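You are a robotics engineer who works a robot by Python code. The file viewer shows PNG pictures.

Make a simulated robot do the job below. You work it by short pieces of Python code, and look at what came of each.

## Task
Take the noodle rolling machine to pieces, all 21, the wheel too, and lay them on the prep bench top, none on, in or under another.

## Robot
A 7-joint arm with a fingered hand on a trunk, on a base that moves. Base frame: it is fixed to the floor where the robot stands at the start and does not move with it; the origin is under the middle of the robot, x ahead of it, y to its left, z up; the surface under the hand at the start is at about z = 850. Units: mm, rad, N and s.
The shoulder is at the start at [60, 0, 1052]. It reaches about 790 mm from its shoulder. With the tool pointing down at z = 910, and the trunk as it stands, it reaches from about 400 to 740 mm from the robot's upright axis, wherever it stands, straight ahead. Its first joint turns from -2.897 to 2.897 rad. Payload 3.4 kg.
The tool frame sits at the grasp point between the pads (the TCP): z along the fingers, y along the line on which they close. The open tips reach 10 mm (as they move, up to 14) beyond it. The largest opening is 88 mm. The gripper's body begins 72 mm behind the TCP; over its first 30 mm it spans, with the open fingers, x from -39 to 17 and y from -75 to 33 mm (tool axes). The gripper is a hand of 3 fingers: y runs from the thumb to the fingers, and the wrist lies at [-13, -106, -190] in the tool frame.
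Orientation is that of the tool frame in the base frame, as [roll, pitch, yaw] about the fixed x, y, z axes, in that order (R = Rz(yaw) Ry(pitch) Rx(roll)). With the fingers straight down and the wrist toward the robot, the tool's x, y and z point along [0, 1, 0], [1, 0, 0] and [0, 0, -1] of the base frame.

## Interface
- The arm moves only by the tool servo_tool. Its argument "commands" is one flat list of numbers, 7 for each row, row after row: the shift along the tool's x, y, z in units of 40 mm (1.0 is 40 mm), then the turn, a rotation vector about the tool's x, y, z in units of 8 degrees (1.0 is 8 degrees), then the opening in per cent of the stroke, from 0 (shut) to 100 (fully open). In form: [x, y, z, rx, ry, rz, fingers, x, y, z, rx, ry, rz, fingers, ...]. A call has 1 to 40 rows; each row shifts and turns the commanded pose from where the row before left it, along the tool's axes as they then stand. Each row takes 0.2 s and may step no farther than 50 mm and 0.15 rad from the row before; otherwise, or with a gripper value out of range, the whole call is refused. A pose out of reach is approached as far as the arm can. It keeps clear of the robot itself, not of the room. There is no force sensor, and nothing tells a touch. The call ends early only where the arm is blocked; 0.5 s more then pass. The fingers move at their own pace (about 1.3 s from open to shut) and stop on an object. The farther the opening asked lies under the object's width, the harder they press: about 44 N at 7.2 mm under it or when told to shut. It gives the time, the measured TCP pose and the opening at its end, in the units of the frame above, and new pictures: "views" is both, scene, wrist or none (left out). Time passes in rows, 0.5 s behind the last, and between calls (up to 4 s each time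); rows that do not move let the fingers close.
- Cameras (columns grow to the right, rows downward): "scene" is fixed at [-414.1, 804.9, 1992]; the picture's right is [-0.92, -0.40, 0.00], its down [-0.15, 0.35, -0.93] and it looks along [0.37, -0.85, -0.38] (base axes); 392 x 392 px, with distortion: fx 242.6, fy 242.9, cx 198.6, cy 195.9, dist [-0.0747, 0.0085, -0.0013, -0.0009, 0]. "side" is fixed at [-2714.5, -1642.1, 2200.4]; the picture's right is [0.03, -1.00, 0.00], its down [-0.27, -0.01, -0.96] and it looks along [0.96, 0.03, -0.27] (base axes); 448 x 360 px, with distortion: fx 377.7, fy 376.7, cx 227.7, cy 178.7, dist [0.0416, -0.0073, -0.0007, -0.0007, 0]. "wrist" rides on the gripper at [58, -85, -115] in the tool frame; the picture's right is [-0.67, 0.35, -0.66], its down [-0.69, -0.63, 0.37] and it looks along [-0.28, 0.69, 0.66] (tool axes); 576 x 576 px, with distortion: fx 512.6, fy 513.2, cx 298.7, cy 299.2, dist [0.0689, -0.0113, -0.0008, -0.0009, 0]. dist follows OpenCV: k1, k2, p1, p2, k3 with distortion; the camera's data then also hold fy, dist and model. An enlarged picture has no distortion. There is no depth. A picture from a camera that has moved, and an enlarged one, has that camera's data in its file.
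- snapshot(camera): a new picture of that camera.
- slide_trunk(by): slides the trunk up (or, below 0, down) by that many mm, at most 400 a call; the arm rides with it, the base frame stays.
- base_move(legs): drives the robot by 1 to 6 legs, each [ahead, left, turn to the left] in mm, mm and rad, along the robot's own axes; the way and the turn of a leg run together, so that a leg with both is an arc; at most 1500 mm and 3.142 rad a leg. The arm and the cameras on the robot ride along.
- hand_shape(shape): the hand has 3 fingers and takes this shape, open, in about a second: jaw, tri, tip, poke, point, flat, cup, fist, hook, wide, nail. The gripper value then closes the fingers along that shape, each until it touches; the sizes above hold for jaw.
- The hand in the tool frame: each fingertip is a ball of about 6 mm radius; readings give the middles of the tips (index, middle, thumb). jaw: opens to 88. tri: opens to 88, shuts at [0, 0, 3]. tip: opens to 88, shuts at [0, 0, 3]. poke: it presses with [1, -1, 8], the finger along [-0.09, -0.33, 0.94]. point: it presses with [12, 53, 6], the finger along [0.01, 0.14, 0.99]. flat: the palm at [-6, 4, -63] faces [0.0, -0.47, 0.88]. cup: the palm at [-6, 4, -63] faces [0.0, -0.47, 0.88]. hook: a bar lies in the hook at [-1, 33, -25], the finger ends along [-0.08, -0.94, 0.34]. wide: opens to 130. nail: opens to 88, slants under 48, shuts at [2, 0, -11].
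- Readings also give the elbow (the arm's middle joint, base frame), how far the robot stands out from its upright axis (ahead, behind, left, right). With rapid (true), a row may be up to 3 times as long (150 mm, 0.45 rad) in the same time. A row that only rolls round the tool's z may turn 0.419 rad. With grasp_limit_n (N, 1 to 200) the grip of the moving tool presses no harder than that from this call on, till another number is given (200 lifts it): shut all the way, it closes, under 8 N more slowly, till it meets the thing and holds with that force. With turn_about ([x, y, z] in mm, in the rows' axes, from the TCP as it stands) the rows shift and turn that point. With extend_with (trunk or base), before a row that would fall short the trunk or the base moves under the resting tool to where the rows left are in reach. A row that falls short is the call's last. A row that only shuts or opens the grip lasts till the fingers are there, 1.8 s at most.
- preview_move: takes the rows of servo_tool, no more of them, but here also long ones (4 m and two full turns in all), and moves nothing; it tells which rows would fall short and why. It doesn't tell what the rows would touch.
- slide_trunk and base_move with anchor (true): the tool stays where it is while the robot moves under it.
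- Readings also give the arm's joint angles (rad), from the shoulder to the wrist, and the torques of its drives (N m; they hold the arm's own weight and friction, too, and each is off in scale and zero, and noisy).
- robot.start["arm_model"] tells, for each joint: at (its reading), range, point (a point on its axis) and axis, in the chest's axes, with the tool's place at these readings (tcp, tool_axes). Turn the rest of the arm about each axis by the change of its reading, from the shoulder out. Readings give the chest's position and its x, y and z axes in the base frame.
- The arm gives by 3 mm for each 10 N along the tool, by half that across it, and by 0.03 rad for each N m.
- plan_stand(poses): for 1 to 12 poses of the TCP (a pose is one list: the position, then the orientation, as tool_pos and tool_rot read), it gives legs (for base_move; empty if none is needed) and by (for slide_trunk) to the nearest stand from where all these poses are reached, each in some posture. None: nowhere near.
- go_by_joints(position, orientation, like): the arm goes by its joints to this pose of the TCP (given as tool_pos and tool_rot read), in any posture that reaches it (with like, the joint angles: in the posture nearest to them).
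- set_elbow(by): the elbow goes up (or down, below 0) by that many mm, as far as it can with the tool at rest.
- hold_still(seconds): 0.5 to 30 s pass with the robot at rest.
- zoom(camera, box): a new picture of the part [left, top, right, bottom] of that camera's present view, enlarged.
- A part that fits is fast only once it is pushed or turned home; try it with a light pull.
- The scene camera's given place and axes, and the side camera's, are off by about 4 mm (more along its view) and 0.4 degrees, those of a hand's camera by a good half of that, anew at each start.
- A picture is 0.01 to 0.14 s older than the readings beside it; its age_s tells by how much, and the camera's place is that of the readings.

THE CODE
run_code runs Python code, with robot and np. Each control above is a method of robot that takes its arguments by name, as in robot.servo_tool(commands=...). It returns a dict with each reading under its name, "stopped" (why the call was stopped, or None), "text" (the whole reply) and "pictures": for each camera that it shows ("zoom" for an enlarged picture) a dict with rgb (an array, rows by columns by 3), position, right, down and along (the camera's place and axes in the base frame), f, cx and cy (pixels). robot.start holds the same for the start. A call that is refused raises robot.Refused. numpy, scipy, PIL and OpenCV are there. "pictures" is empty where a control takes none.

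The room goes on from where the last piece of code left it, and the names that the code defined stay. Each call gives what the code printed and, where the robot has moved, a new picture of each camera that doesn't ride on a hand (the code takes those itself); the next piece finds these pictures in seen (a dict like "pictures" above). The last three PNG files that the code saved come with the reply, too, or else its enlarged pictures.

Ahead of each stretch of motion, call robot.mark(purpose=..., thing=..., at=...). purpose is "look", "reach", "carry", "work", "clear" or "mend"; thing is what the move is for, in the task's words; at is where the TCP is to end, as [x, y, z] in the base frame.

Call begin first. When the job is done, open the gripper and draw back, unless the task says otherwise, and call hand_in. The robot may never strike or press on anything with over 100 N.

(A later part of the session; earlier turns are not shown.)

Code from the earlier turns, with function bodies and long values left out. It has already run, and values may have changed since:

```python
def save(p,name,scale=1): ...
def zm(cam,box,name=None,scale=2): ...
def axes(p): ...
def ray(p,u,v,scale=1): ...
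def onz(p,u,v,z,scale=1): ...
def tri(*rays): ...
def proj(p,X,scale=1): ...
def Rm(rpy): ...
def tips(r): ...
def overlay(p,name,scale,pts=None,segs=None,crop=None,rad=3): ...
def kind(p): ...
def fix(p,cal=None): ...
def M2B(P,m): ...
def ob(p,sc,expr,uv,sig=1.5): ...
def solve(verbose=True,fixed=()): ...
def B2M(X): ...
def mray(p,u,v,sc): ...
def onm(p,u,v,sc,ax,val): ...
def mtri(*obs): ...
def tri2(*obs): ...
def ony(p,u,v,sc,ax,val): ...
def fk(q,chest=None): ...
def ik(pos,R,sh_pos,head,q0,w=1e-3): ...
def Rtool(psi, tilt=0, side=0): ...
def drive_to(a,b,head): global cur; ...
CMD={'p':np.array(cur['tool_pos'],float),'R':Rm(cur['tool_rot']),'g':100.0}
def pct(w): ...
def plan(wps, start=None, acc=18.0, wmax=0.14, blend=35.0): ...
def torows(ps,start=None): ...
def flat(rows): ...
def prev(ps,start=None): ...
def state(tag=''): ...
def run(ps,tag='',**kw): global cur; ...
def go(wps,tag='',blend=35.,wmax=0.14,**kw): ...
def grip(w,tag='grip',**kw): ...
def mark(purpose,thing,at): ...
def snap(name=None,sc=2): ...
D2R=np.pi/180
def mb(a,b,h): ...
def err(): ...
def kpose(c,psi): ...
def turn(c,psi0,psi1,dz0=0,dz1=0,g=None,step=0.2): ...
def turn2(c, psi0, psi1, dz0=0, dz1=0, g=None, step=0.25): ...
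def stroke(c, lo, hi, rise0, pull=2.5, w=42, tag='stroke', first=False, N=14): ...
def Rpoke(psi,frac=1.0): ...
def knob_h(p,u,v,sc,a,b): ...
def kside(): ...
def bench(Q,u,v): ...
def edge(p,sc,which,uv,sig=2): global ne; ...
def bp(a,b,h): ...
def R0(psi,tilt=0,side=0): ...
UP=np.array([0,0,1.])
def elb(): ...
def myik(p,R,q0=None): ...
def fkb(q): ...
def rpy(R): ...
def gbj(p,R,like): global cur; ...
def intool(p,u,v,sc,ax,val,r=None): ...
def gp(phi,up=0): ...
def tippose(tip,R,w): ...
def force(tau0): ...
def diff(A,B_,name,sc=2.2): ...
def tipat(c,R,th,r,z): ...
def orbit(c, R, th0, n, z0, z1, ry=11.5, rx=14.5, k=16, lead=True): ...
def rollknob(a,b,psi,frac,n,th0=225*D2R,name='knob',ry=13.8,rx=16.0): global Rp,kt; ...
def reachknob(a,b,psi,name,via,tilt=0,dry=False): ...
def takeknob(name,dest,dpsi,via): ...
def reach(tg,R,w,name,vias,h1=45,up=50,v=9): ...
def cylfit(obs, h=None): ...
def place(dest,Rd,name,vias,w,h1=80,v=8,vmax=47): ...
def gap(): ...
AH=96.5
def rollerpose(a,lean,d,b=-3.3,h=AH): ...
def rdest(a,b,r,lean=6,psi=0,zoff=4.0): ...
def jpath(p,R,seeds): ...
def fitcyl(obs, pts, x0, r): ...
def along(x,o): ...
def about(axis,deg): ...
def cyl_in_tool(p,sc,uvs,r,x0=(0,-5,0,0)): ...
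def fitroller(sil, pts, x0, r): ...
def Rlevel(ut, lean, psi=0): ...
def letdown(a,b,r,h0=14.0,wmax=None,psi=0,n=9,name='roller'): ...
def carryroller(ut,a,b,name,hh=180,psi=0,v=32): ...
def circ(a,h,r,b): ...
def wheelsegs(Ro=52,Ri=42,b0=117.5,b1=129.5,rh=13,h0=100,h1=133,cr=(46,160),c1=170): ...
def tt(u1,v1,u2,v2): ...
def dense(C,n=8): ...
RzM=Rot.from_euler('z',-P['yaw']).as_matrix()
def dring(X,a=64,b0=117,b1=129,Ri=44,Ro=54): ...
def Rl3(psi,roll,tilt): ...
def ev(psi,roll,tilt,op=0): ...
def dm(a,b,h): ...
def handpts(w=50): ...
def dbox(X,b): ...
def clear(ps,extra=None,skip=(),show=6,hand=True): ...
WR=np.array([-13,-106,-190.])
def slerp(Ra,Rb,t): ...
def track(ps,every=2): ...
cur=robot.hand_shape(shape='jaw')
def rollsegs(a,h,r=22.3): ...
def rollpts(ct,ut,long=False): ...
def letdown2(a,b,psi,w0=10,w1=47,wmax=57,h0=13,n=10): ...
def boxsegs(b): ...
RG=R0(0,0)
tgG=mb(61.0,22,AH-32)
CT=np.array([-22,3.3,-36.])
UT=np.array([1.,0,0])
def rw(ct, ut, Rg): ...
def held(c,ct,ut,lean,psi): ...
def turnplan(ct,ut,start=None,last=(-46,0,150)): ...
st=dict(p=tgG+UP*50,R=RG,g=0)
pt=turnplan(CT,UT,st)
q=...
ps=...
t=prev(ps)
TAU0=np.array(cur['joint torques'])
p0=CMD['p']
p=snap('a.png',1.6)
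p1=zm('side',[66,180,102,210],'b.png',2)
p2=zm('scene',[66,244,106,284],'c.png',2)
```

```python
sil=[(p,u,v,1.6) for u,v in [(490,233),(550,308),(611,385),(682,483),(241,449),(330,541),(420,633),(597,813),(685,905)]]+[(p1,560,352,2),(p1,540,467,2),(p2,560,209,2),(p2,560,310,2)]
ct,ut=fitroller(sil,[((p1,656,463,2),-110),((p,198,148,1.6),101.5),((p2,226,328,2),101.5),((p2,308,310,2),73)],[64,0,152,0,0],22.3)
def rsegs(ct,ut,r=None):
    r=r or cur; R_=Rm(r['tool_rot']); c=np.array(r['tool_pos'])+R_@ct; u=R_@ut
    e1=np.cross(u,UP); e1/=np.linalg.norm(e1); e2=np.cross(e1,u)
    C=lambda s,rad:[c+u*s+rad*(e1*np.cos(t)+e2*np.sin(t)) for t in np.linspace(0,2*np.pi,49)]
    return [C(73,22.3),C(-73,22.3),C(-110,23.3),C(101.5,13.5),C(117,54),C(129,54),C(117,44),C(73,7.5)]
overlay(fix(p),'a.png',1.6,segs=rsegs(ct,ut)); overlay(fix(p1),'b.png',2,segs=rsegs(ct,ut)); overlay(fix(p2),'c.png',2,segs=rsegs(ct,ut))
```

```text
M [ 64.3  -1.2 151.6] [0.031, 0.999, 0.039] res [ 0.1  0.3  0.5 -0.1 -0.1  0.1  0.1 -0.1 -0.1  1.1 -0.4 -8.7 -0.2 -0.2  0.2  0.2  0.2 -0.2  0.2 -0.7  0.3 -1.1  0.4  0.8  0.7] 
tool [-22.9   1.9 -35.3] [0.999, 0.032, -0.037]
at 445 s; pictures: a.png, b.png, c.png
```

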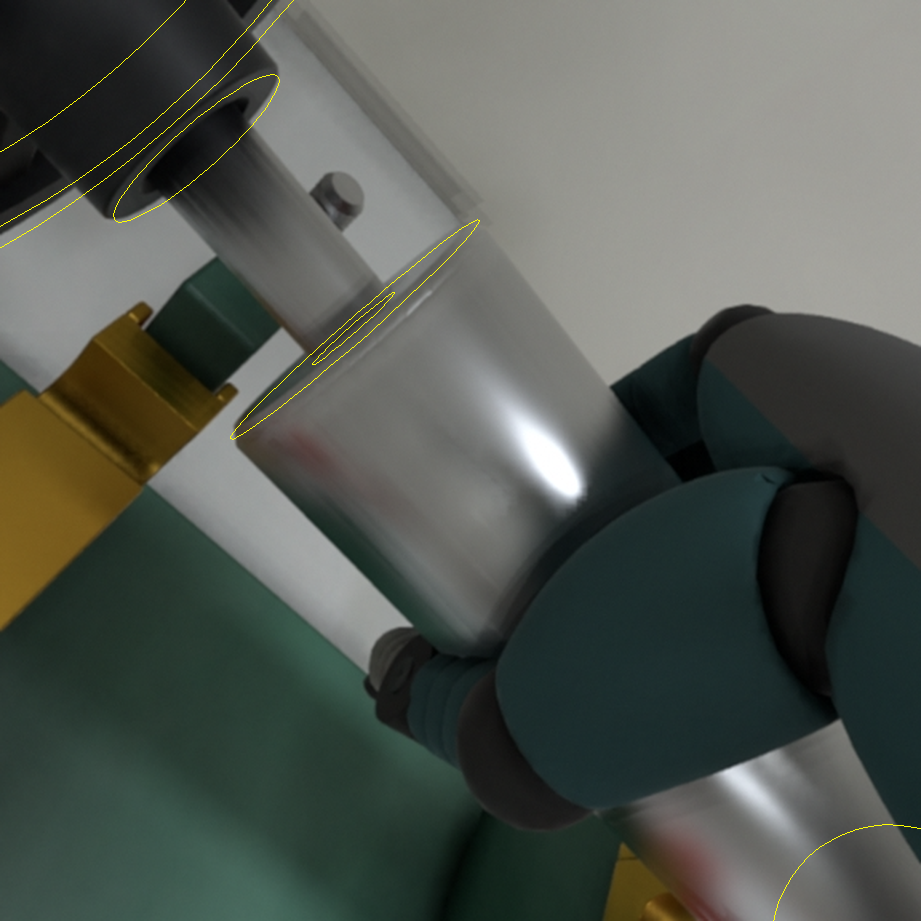

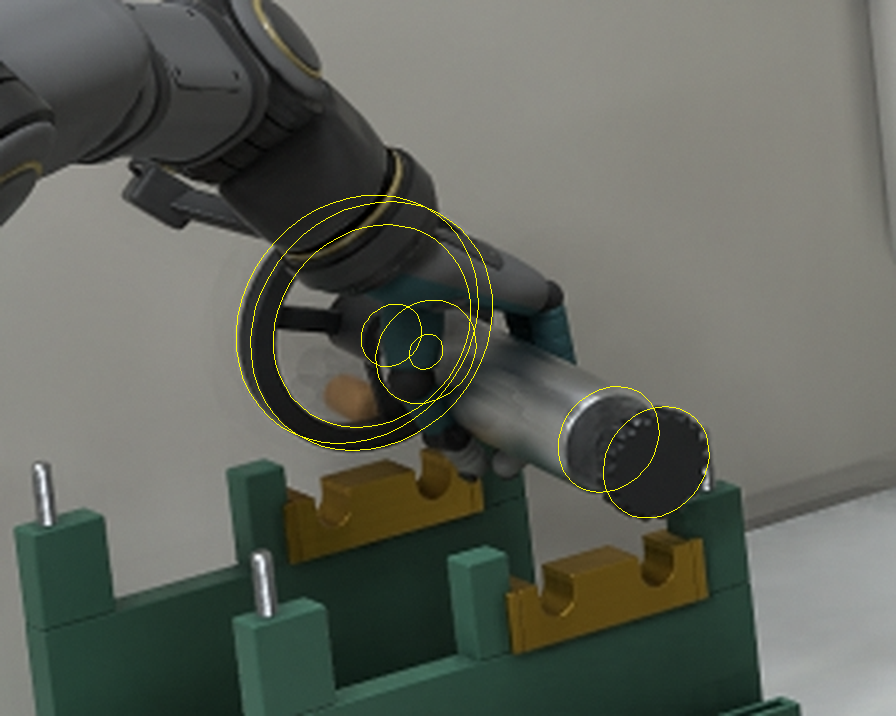

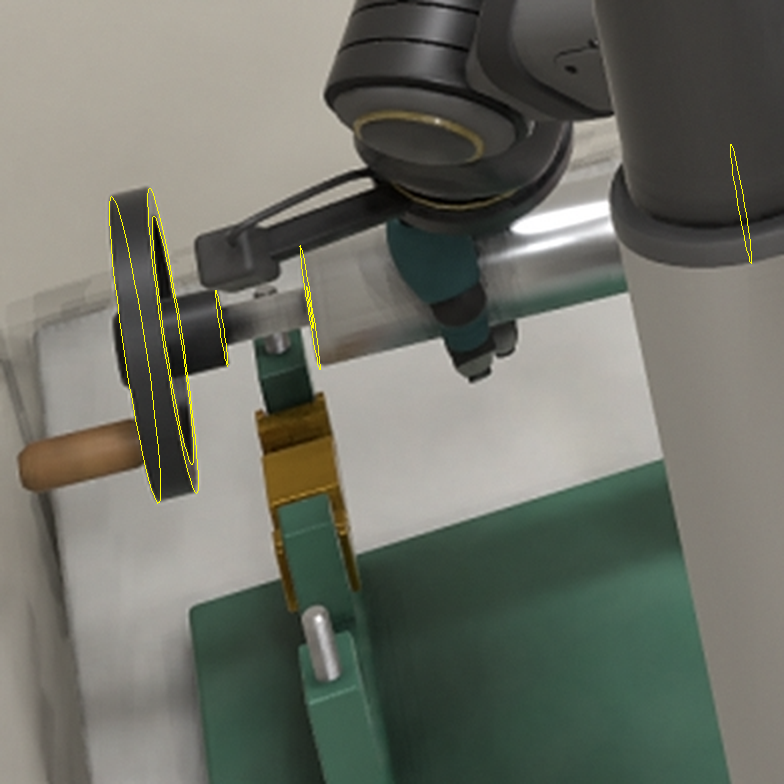

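```python
def turnplan(ct,ut,start=None,last=(-46,0,150)):
    W=[]
    for c,lean,psi,v in (((56,-10,214),0,-2,24),((10,-22,224),-8,-42,40),((-25,-16,224),-18,-90,40),((-45,-6,224),-26,-137,40),((-47,0,212),-29,-177,40),(last,-29,-180,22)):
        pp_,Rr=held(c,ct,ut,lean,psi); W.append((pp_,Rr,None,v))
    return plan(W,start=start,blend=30,wmax=0.13)
pt=turnplan(ct,ut,last=(-46,0,128))
t=prev(pt); print(len(pt),t); track(pt,4); clear(pt,rw(ct,ut,RG),skip=('rear','wheel'),show=8)
```

```text
32 every row is in reach
fingertips at the last pose, as now bent (base frame): [[680.0, -90.0, 949.0], [692.0, -84.0, 952.0], [692.0, -96.0, 957.0]]
0 [ 60.  21. 125.] wrist [-46.   9. 315.] 559 [0.16, 0.98, 0.93, 1.26, 1.77, -0.88, -2.04] 0
4 [ 43.   8. 181.] wrist [-54.  21. 375.] 566 [0.13, 0.88, 0.95, 1.2, 1.87, -1.12, -1.96] 0
8 [ 18.  -0. 188.] wrist [-45.  46. 392.] 587 [-0.01, 0.92, 0.88, 1.01, 1.97, -1.46, -1.62] 0
12 [  5.  -2. 190.] wrist [-25.  47. 400.] 608 [-0.1, 1.0, 0.85, 0.78, 2.08, -1.69, -1.26] 0
16 [ -7.  -4. 191.] wrist [-11.  32. 406.] 616 [-0.1, 1.04, 0.85, 0.68, 2.22, -1.82, -0.83] 0
20 [-15.  -8. 192.] wrist [-13.  11. 409.] 608 [-0.01, 0.99, 0.88, 0.8, 2.39, -1.78, -0.3] 0
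24 [-22. -15. 187.] wrist [-21.  -4. 404.] 594 [0.08, 0.92, 0.87, 0.96, 2.53, -1.66, 0.23] 0
28 [-26. -21. 149.] wrist [-26. -12. 367.] 579 [0.12, 0.9, 0.84, 1.11, 2.59, -1.48, 0.56] 0
31 [-26. -22.  98.] wrist [-26. -12. 315.] 571 [0.13, 0.97, 0.8, 1.18, 2.57, -1.36, 0.61] 0
   postCL (6.6, 31, [-111.0, -1.0, -32.0])
   postFL (7.5, 31, [-111.0, -1.0, -32.0])
   studBR (11.8, 0, [-111.0, -1.0, -32.0])
   room (14.4, 0, [141.0, 24.0, 5.0])
   postCR (16.3, 31, [28.0, 4.0, -37.0])
   postFR (17.1, 31, [28.0, 4.0, -37.0])
   brgR (17.9, 31, [102.0, -18.0, 2.0])
   studBL (18.7, 5, [101.0, 18.0, 6.0])
at 445 s; pictures: scene, side
```

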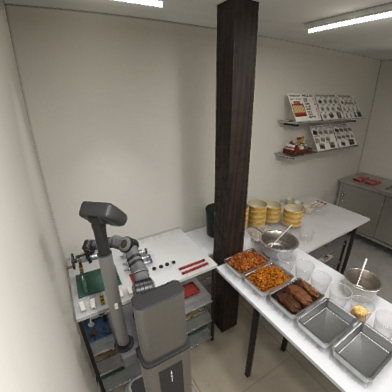

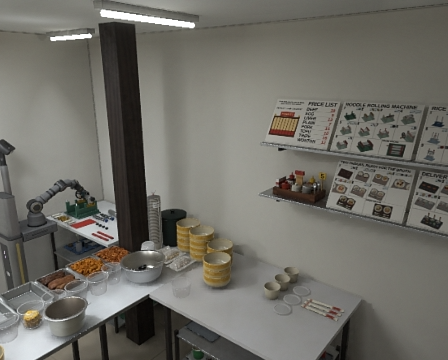

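```python
pt=turnplan(ct,ut,last=(-46,0,140))
t=prev(pt); assert t.startswith('every'),t
run(pt,'turn'); print(cur['fingertips'],elb())
p=snap(); p1=zm('side',[62,186,98,216],None); p2=zm('scene',[72,252,112,292],None)
fr=boxsegs([-76,-17,-94.5,-77.1,78.3,120])+boxsegs([-76,-17,77.1,94.5,78.3,120])
overlay(fix(p),'a.png',1.6,segs=rsegs(ct,ut)+fr[:6]); overlay(fix(p1),'b.png',2.2,segs=rsegs(ct,ut)+fr); overlay(fix(p2),'c.png',2.2,segs=rsegs(ct,ut)+fr)
```

```text
turn t 451.7 M [-26.1 -22.1 111. ] err [ 0.  -0.6  1.3] rot mrad [-7.1  0.   3.6] w 16.0 stop None q [0.15, 0.99, 0.89, 1.14, 2.5, -1.42, 0.63] tau [0.41, -16.45, 5.24, -6.17, 0.15, -0.2, 0.03]
[[6.3, 10.4, -0.3], [-8.9, 3.1, -0.2], [-1.4, -5.4, -0.9]] [-274.9 -191.8  383.9]
at 452 s; pictures: scene, side, a.png, b.png, c.png
```

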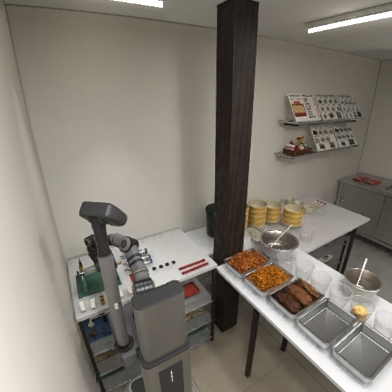

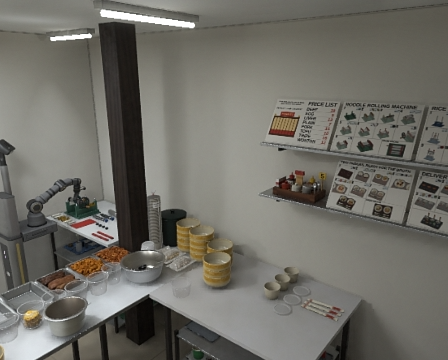

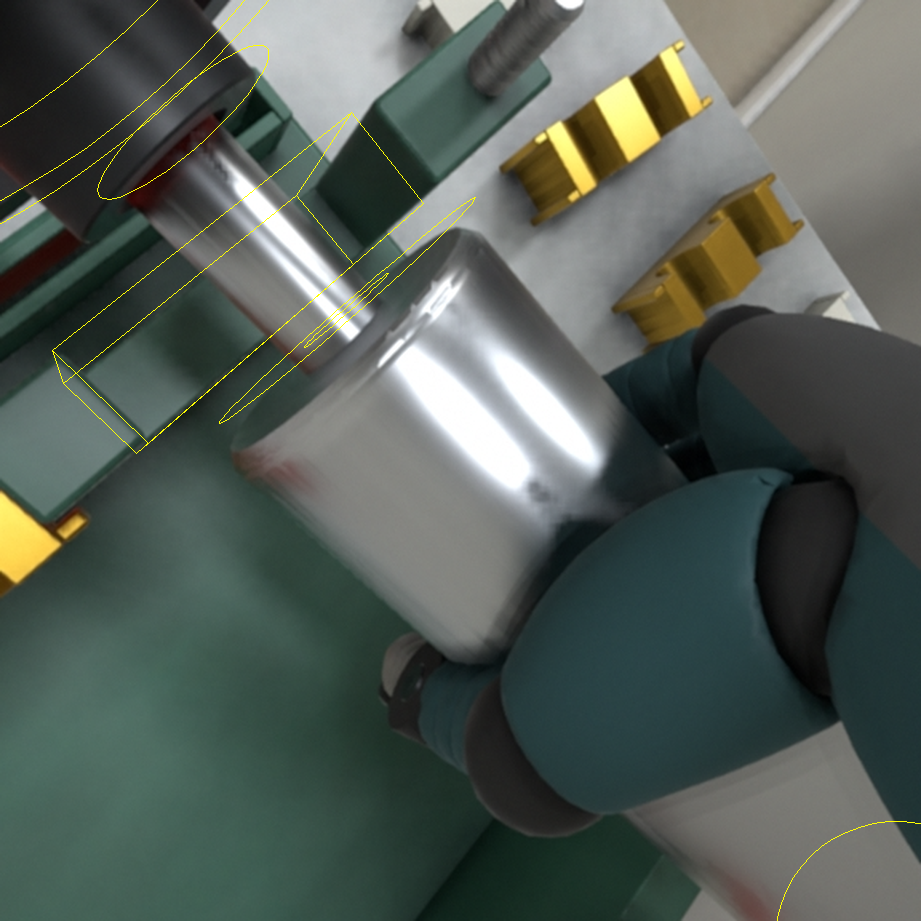

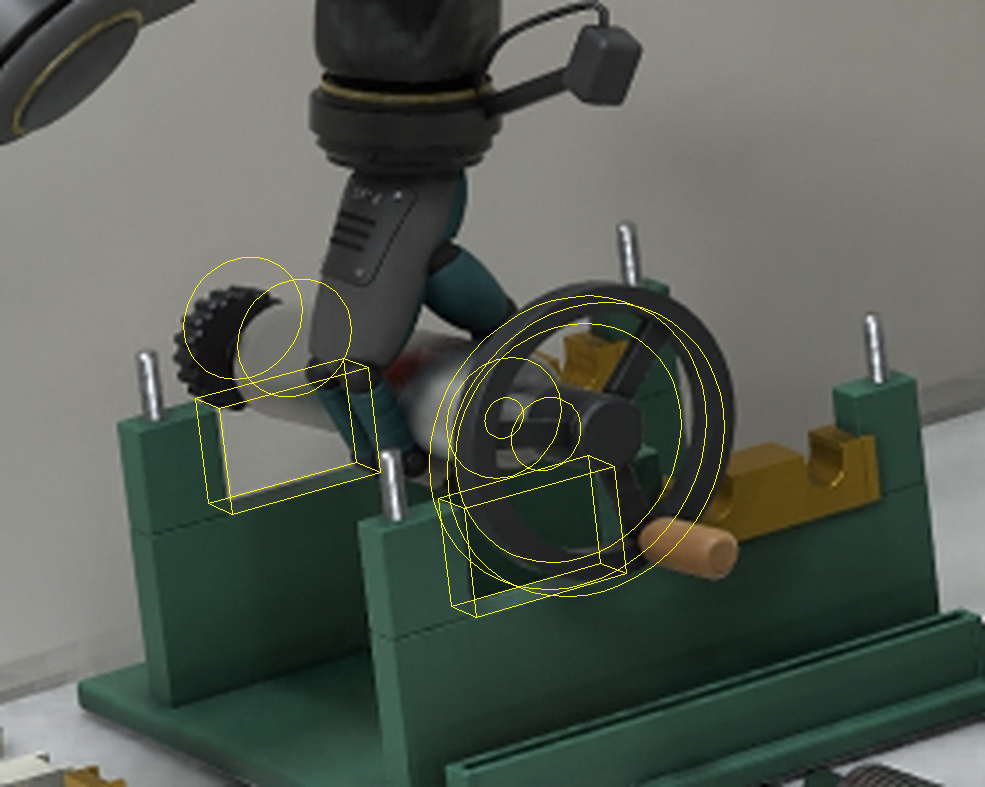

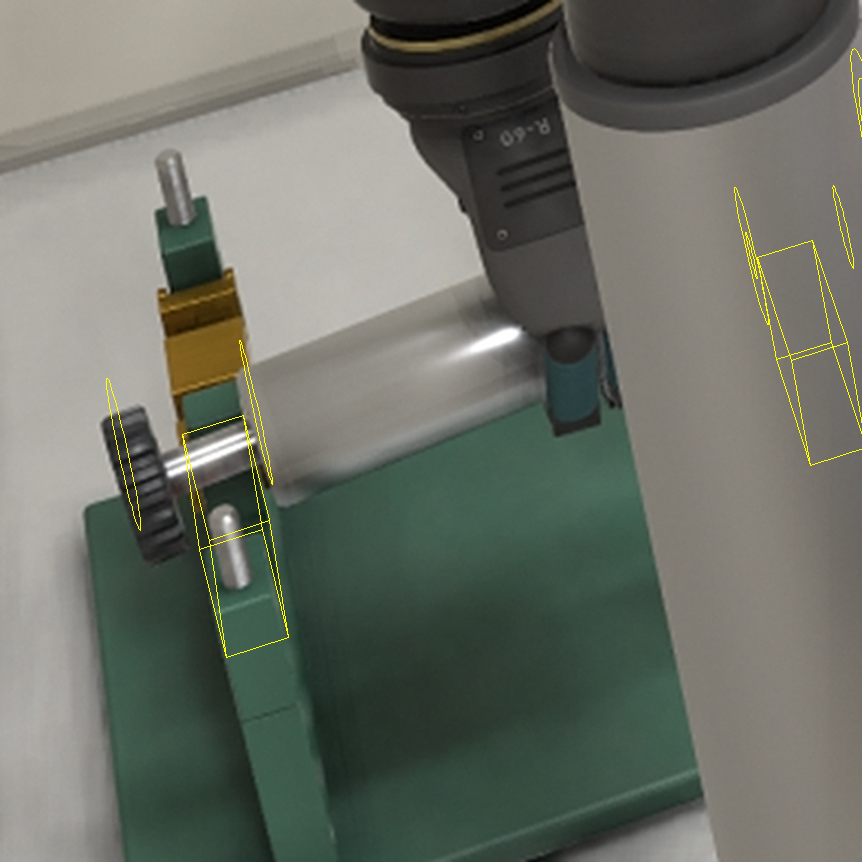

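```python
def fit2(sil,pts,x0,r,sgn=-1):
    # as fitroller, for the reversed roller: s grows toward the wheel, i.e. toward -b
    c_,u_=fitroller(sil,[(o,s*sgn) for o,s in pts],x0,r); return c_,u_*sgn
sil=[(p,u,v,1.6) for u,v in [(487,238),(548,307),(608,375),(688,480),(240,473),(330,553),(420,633),(627,814),(735,915)]]+[(p2,300,343,2.2),(p2,480,276,2.2),(p2,300,500,2.2)]
ct,ut=fit2(sil,[((p,172,160,1.6),101.5),((p1,611,432,2.2),133),((p2,168,478,2.2),-99),((p2,258,450,2.2),-73)],[-46,0,138,0,0],22.3)
overlay(fix(p),'a.png',1.6,segs=rsegs(ct,ut)); overlay(fix(p1),'b.png',2.2,segs=rsegs(ct,ut)); overlay(fix(p2),'c.png',2.2,segs=rsegs(ct,ut))
```

```text
M [-48.1   1.2 139.6] [-0.079, 0.995, -0.056] res [-0.1  0.2  0.5 -0.5 -0.3 -0.1  0.  -0.2  0.3  0.9 -0.3 -0.9  0.6  0.2 -0.2 -0.2 -0.2 -0.8 -0.3  0.1 -0.5  0.1  2.5  0.2] 
tool [-24.7   4.4 -34.9] [-0.997, 0.057, 0.044]
at 452 s; pictures: a.png, b.png, c.png
```

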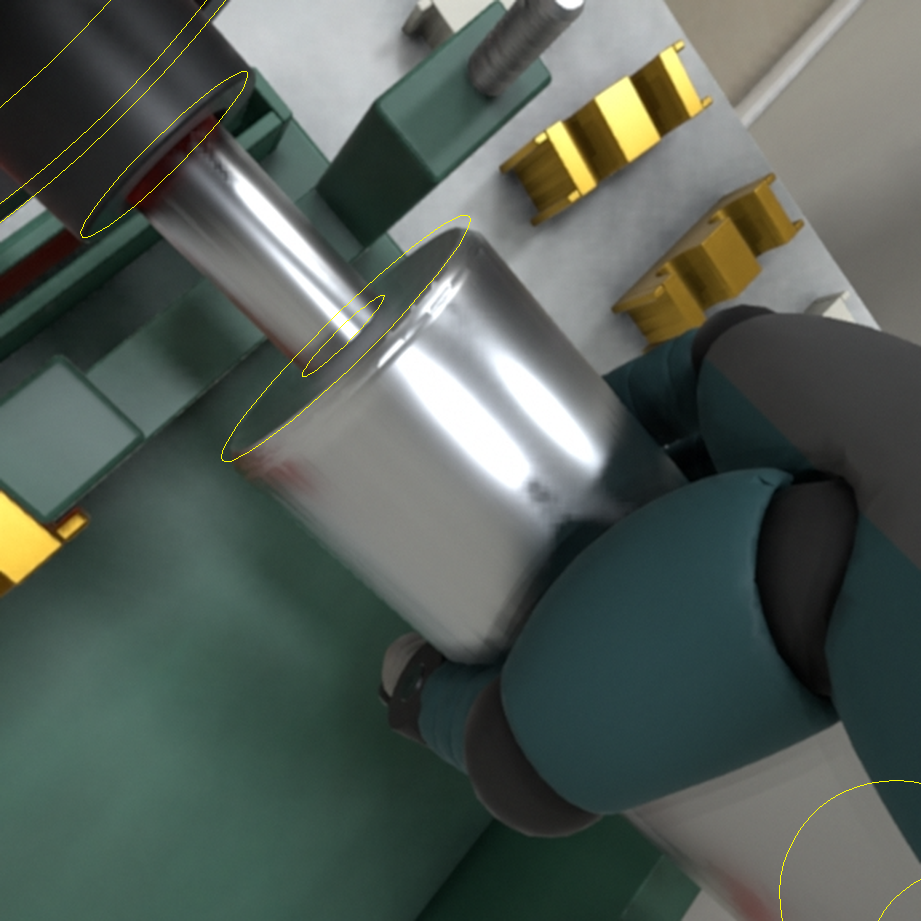

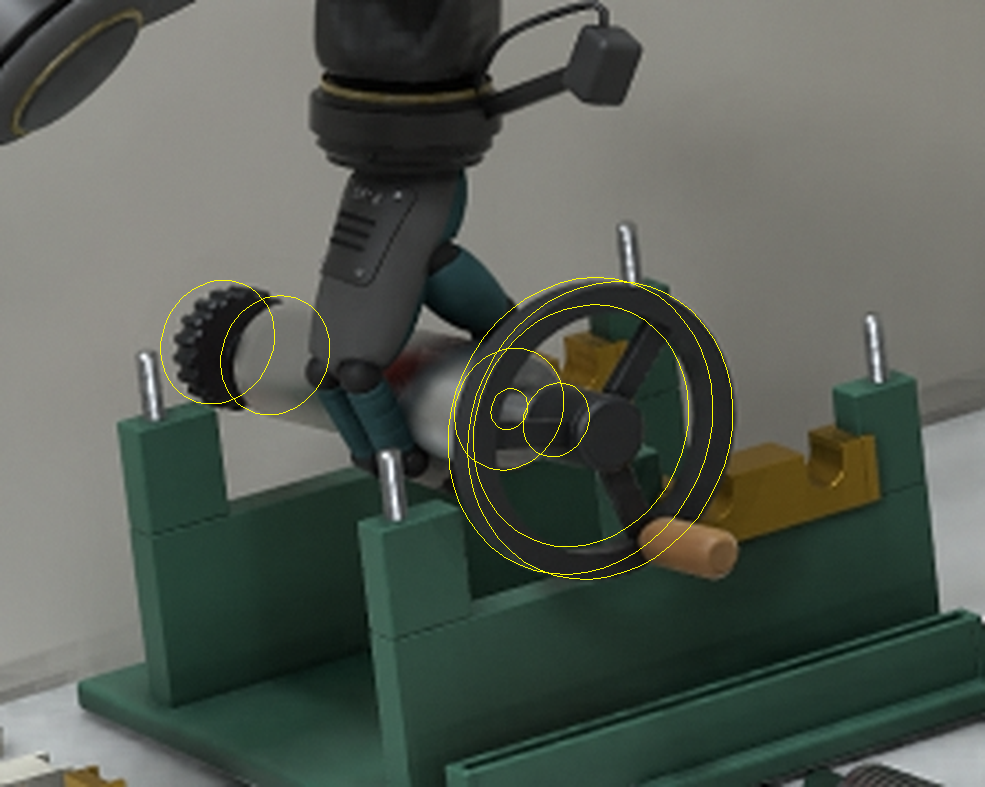

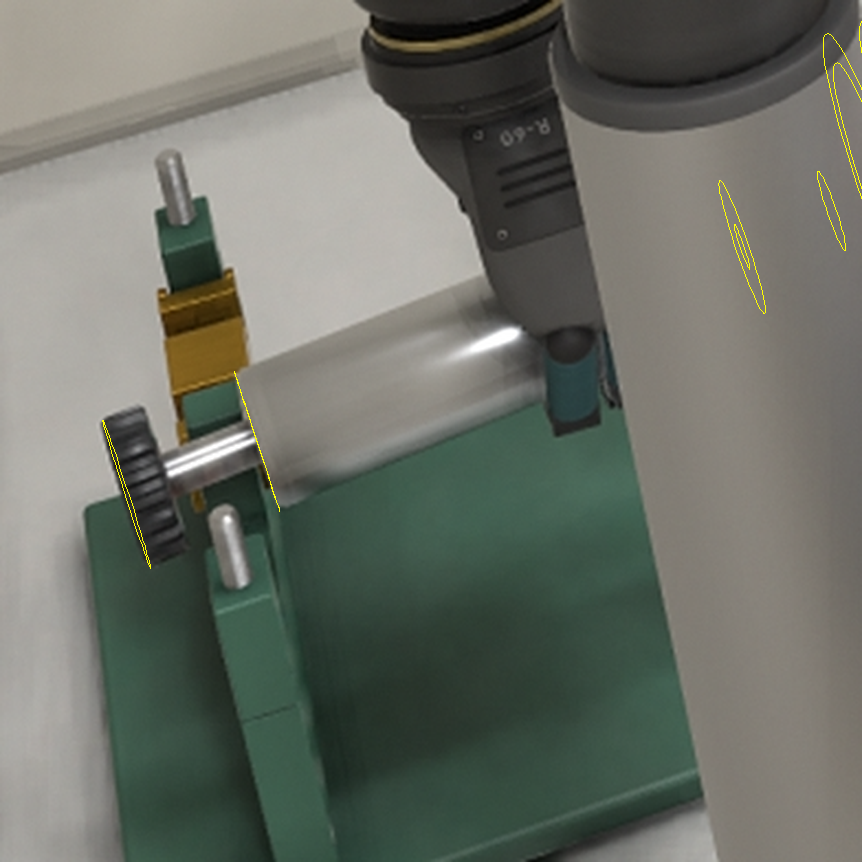

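```python
print(np.round(ut,3).tolist())
def held2(c,lean,psi,slope=0):
    Rr=about([1,0,0],-slope)@Rlevel(ut,lean,psi); return mb(*c)-Rr@ct,Rr
pa,Ra=held2((-45.5,-0.3,112),-29,-180,0.9); pb_,Rb_=held2((-45.5,-0.3,85.8),-29,-180,0.9)
print(RzM@Rb_@ut*100)
ps=plan([(pa,Ra,None,14),(pb_+UP*8,Rb_,None,9),(pb_,Rb_,None,4)],blend=8)
t=prev(ps); print(len(ps),t.split('\n')[0]); assert t.startswith('every')
clear(ps,skip=('rear','wheel'),show=3)
TAU1=np.array(cur['joint torques'])
run(ps,'lower'); print(cur['fingertips'],force(TAU1))
p=snap(); p1=zm('side',[62,192,98,222],None); p2=zm('scene',[72,256,112,296],None)
overlay(fix(p),'a.png',1.6,segs=rsegs(ct,ut)); overlay(fix(p1),'b.png',2.2,segs=rsegs(ct,ut)); overlay(fix(p2),'c.png',2.2,segs=rsegs(ct,ut))
```

```text
[0.997, -0.057, -0.044]
[   0.  -100.     1.6]
7 every row is in reach
   postFR (29.3, 6, [0.0, 12.0, -78.0])
   base (33.8, 6, [5.0, 6.0, 3.0])
   postCR (34.4, 6, [0.0, -32.0, -64.0])
lower t 453.9 M [-25.6 -24.8  57.4] err [-0.2 -0.7  1.1] rot mrad [-2.5 -0.6 -4.4] w 16.8 stop None q [0.18, 1.06, 0.86, 1.2, 2.49, -1.28, 0.7] tau [-0.54, -15.76, 5.6, -5.92, 0.26, -0.13, 0.09]
[[2.3, 9.0, -1.1], [-8.8, 1.5, -2.7], [1.6, -5.9, -1.1]] [-0.2  1.4 -1.1]
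at 454 s; pictures: scene, side, a.png, b.png, c.png
```

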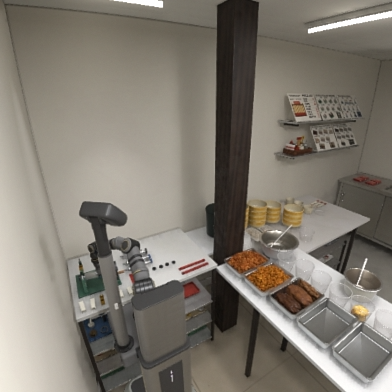

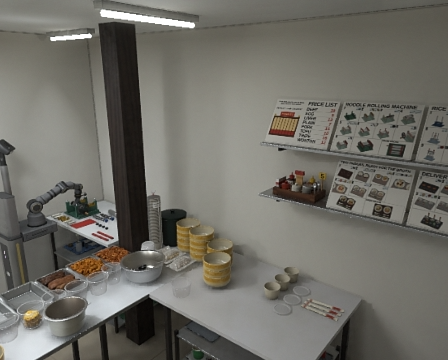

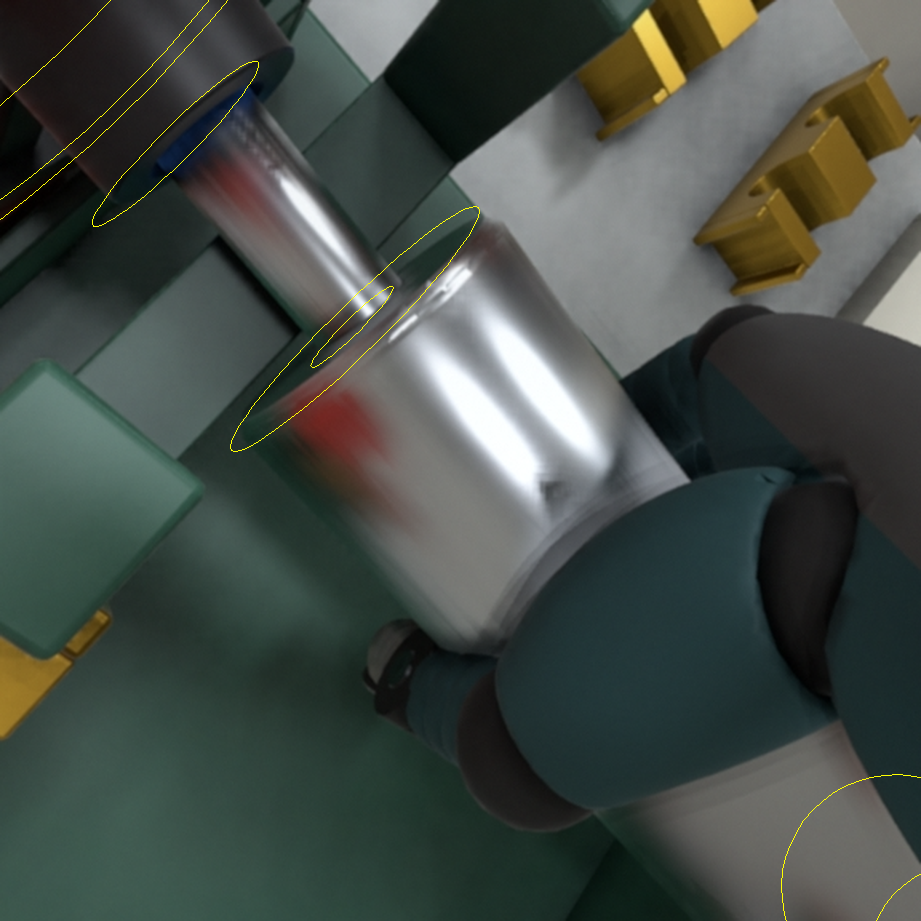

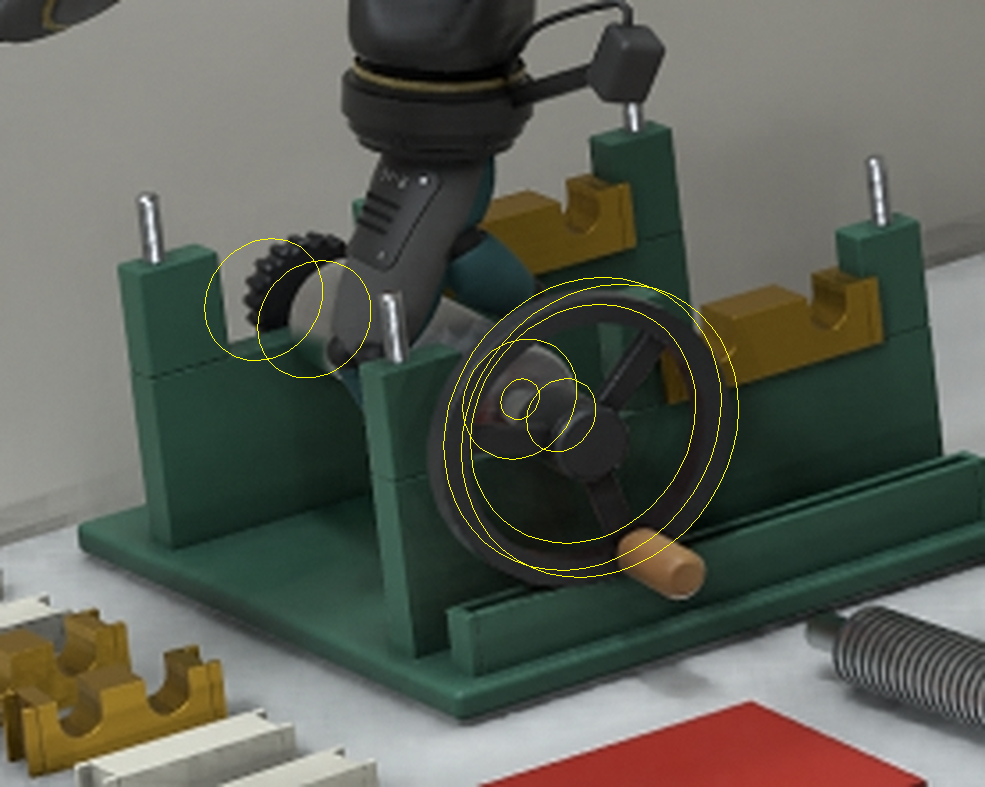

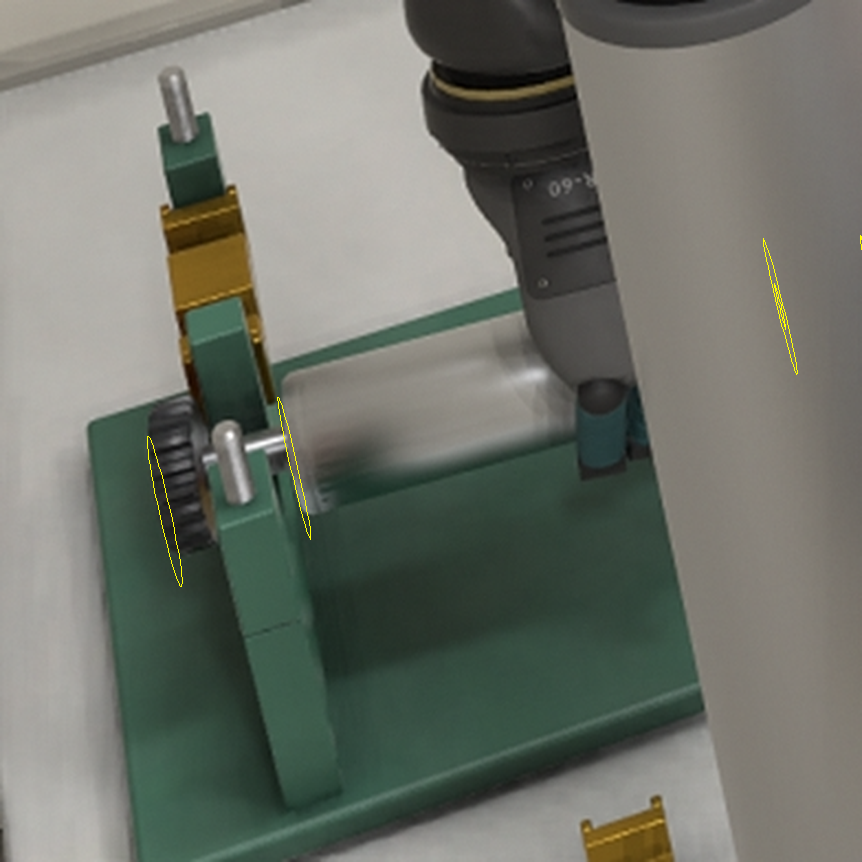

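```python
sil=[(p,u,v,1.6) for u,v in [(507,227),(563,302),(620,378),(690,479),(415,620),(597,812),(698,918)]]+[(p2,400,343,2.2),(p2,520,313,2.2),(p2,400,484,2.2),(p2,570,442,2.2)]
ct,ut=fit2(sil,[((p,203,128,1.6),101.5),((p1,596,446,2.2),133),((p2,203,458,2.2),-99),((p2,291,440,2.2),-73)],[-46,0,88,0,0],22.3)
overlay(fix(p),'a.png',1.6,segs=rsegs(ct,ut)); overlay(fix(p1),'b.png',2.2,segs=rsegs(ct,ut)); overlay(fix(p2),'c.png',2.2,segs=rsegs(ct,ut))
```

```text
M [-42.1  -1.6  88.2] [0.082, 0.997, 0.017] res [ 0.2  0.3  0.3 -0.4  0.   0.1  0.  -1.6 -1.7 -0.7  0.1  0.5  0.4 -0.2 -0.  -0.5 -1.3 -0.4 -1.3 -0.6  0.3  0.   0.4] 
tool [-24.1   0.7 -34.3] [-0.998, -0.028, 0.051]
at 454 s; pictures: a.png, b.png, c.png
```

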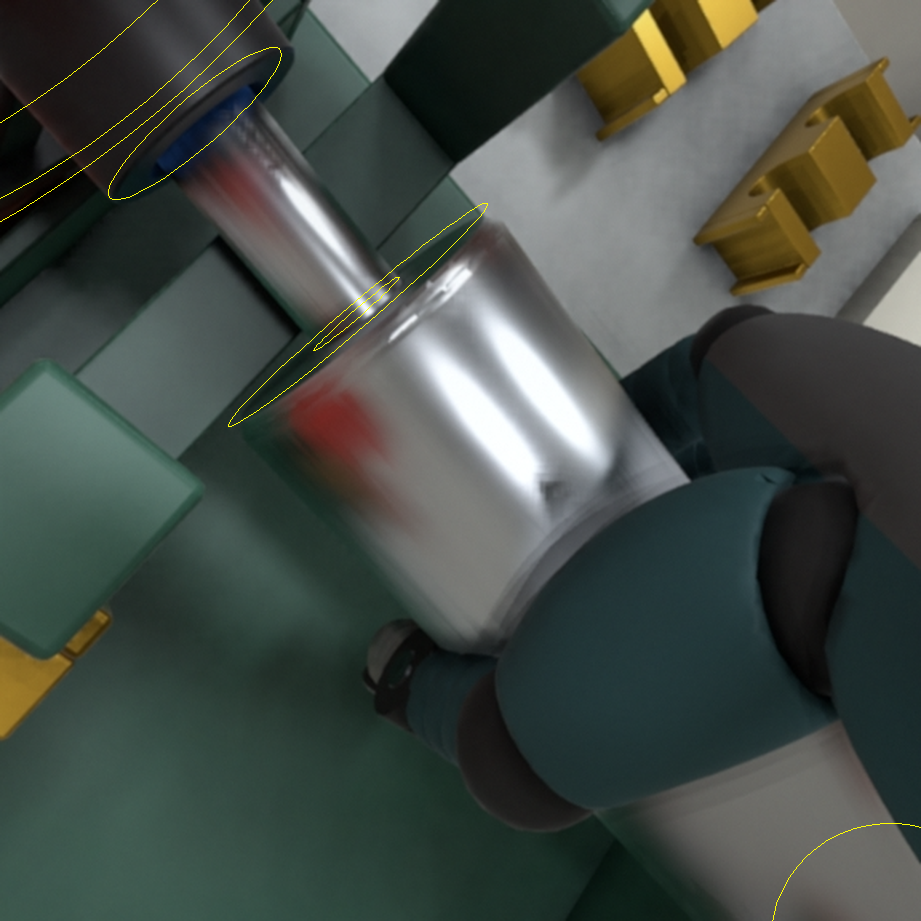

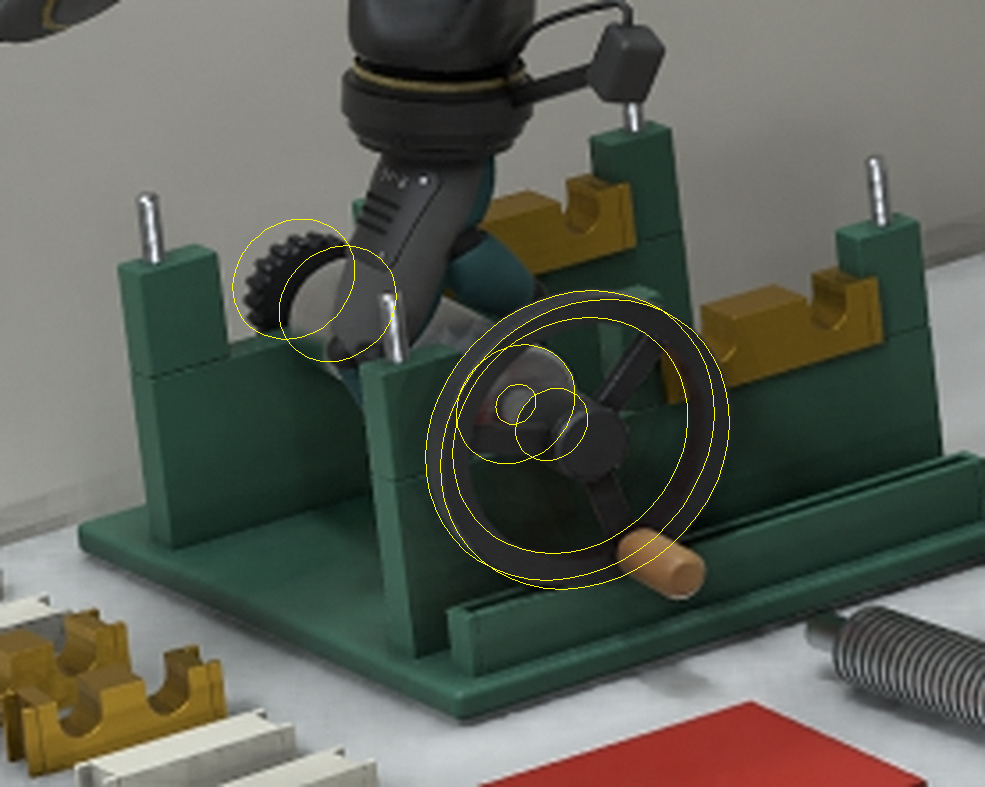

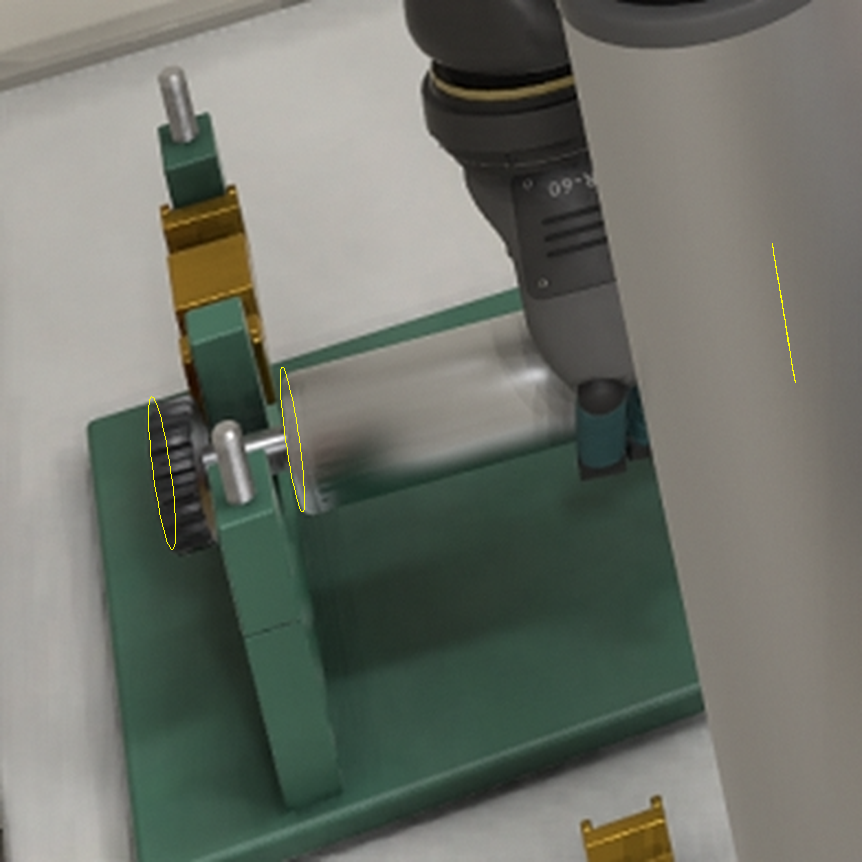

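```python
c0=mb(-42.1,-1.6,88.2); Rz_=about([0,0,1],3.6)
pn=c0+Rz_@(CMD['p']-c0)+dm(-2.5,0,-3); Rn=Rz_@CMD['R']
ps=plan([(pn,Rn,None,2.5)],wmax=0.025)
ps+=[(pn,Rn,pct(w)) for w in (10,16,22,30,40,50,60)]
mark('clear','rear smooth roller with the wheel',pn)
run(ps,'release'); print(cur['fingertips'],force(TAU1))
p=snap('a.png',1.6); p1=zm('side',[62,192,98,222],'b.png',2.2); p2=zm('scene',[72,256,112,296],'c.png',2.2)
```

```text
release t 458.3 M [-26.7 -24.   55.4] err [-0.2 -1.   2.1] rot mrad [-4.6  2.2 -4.1] w 60.6 stop None q [0.18, 1.07, 0.86, 1.2, 2.48, -1.28, 0.64] tau [-0.48, -11.62, 3.43, -4.09, -0.01, -0.19, 0.0]
[[5.1, 35.1, 3.5], [-10.5, 35.8, 3.3], [0.1, -37.7, 3.3]] [  0.1   0.8 -10.5]
at 458 s; pictures: scene, side, a.png, b.png, c.png
```

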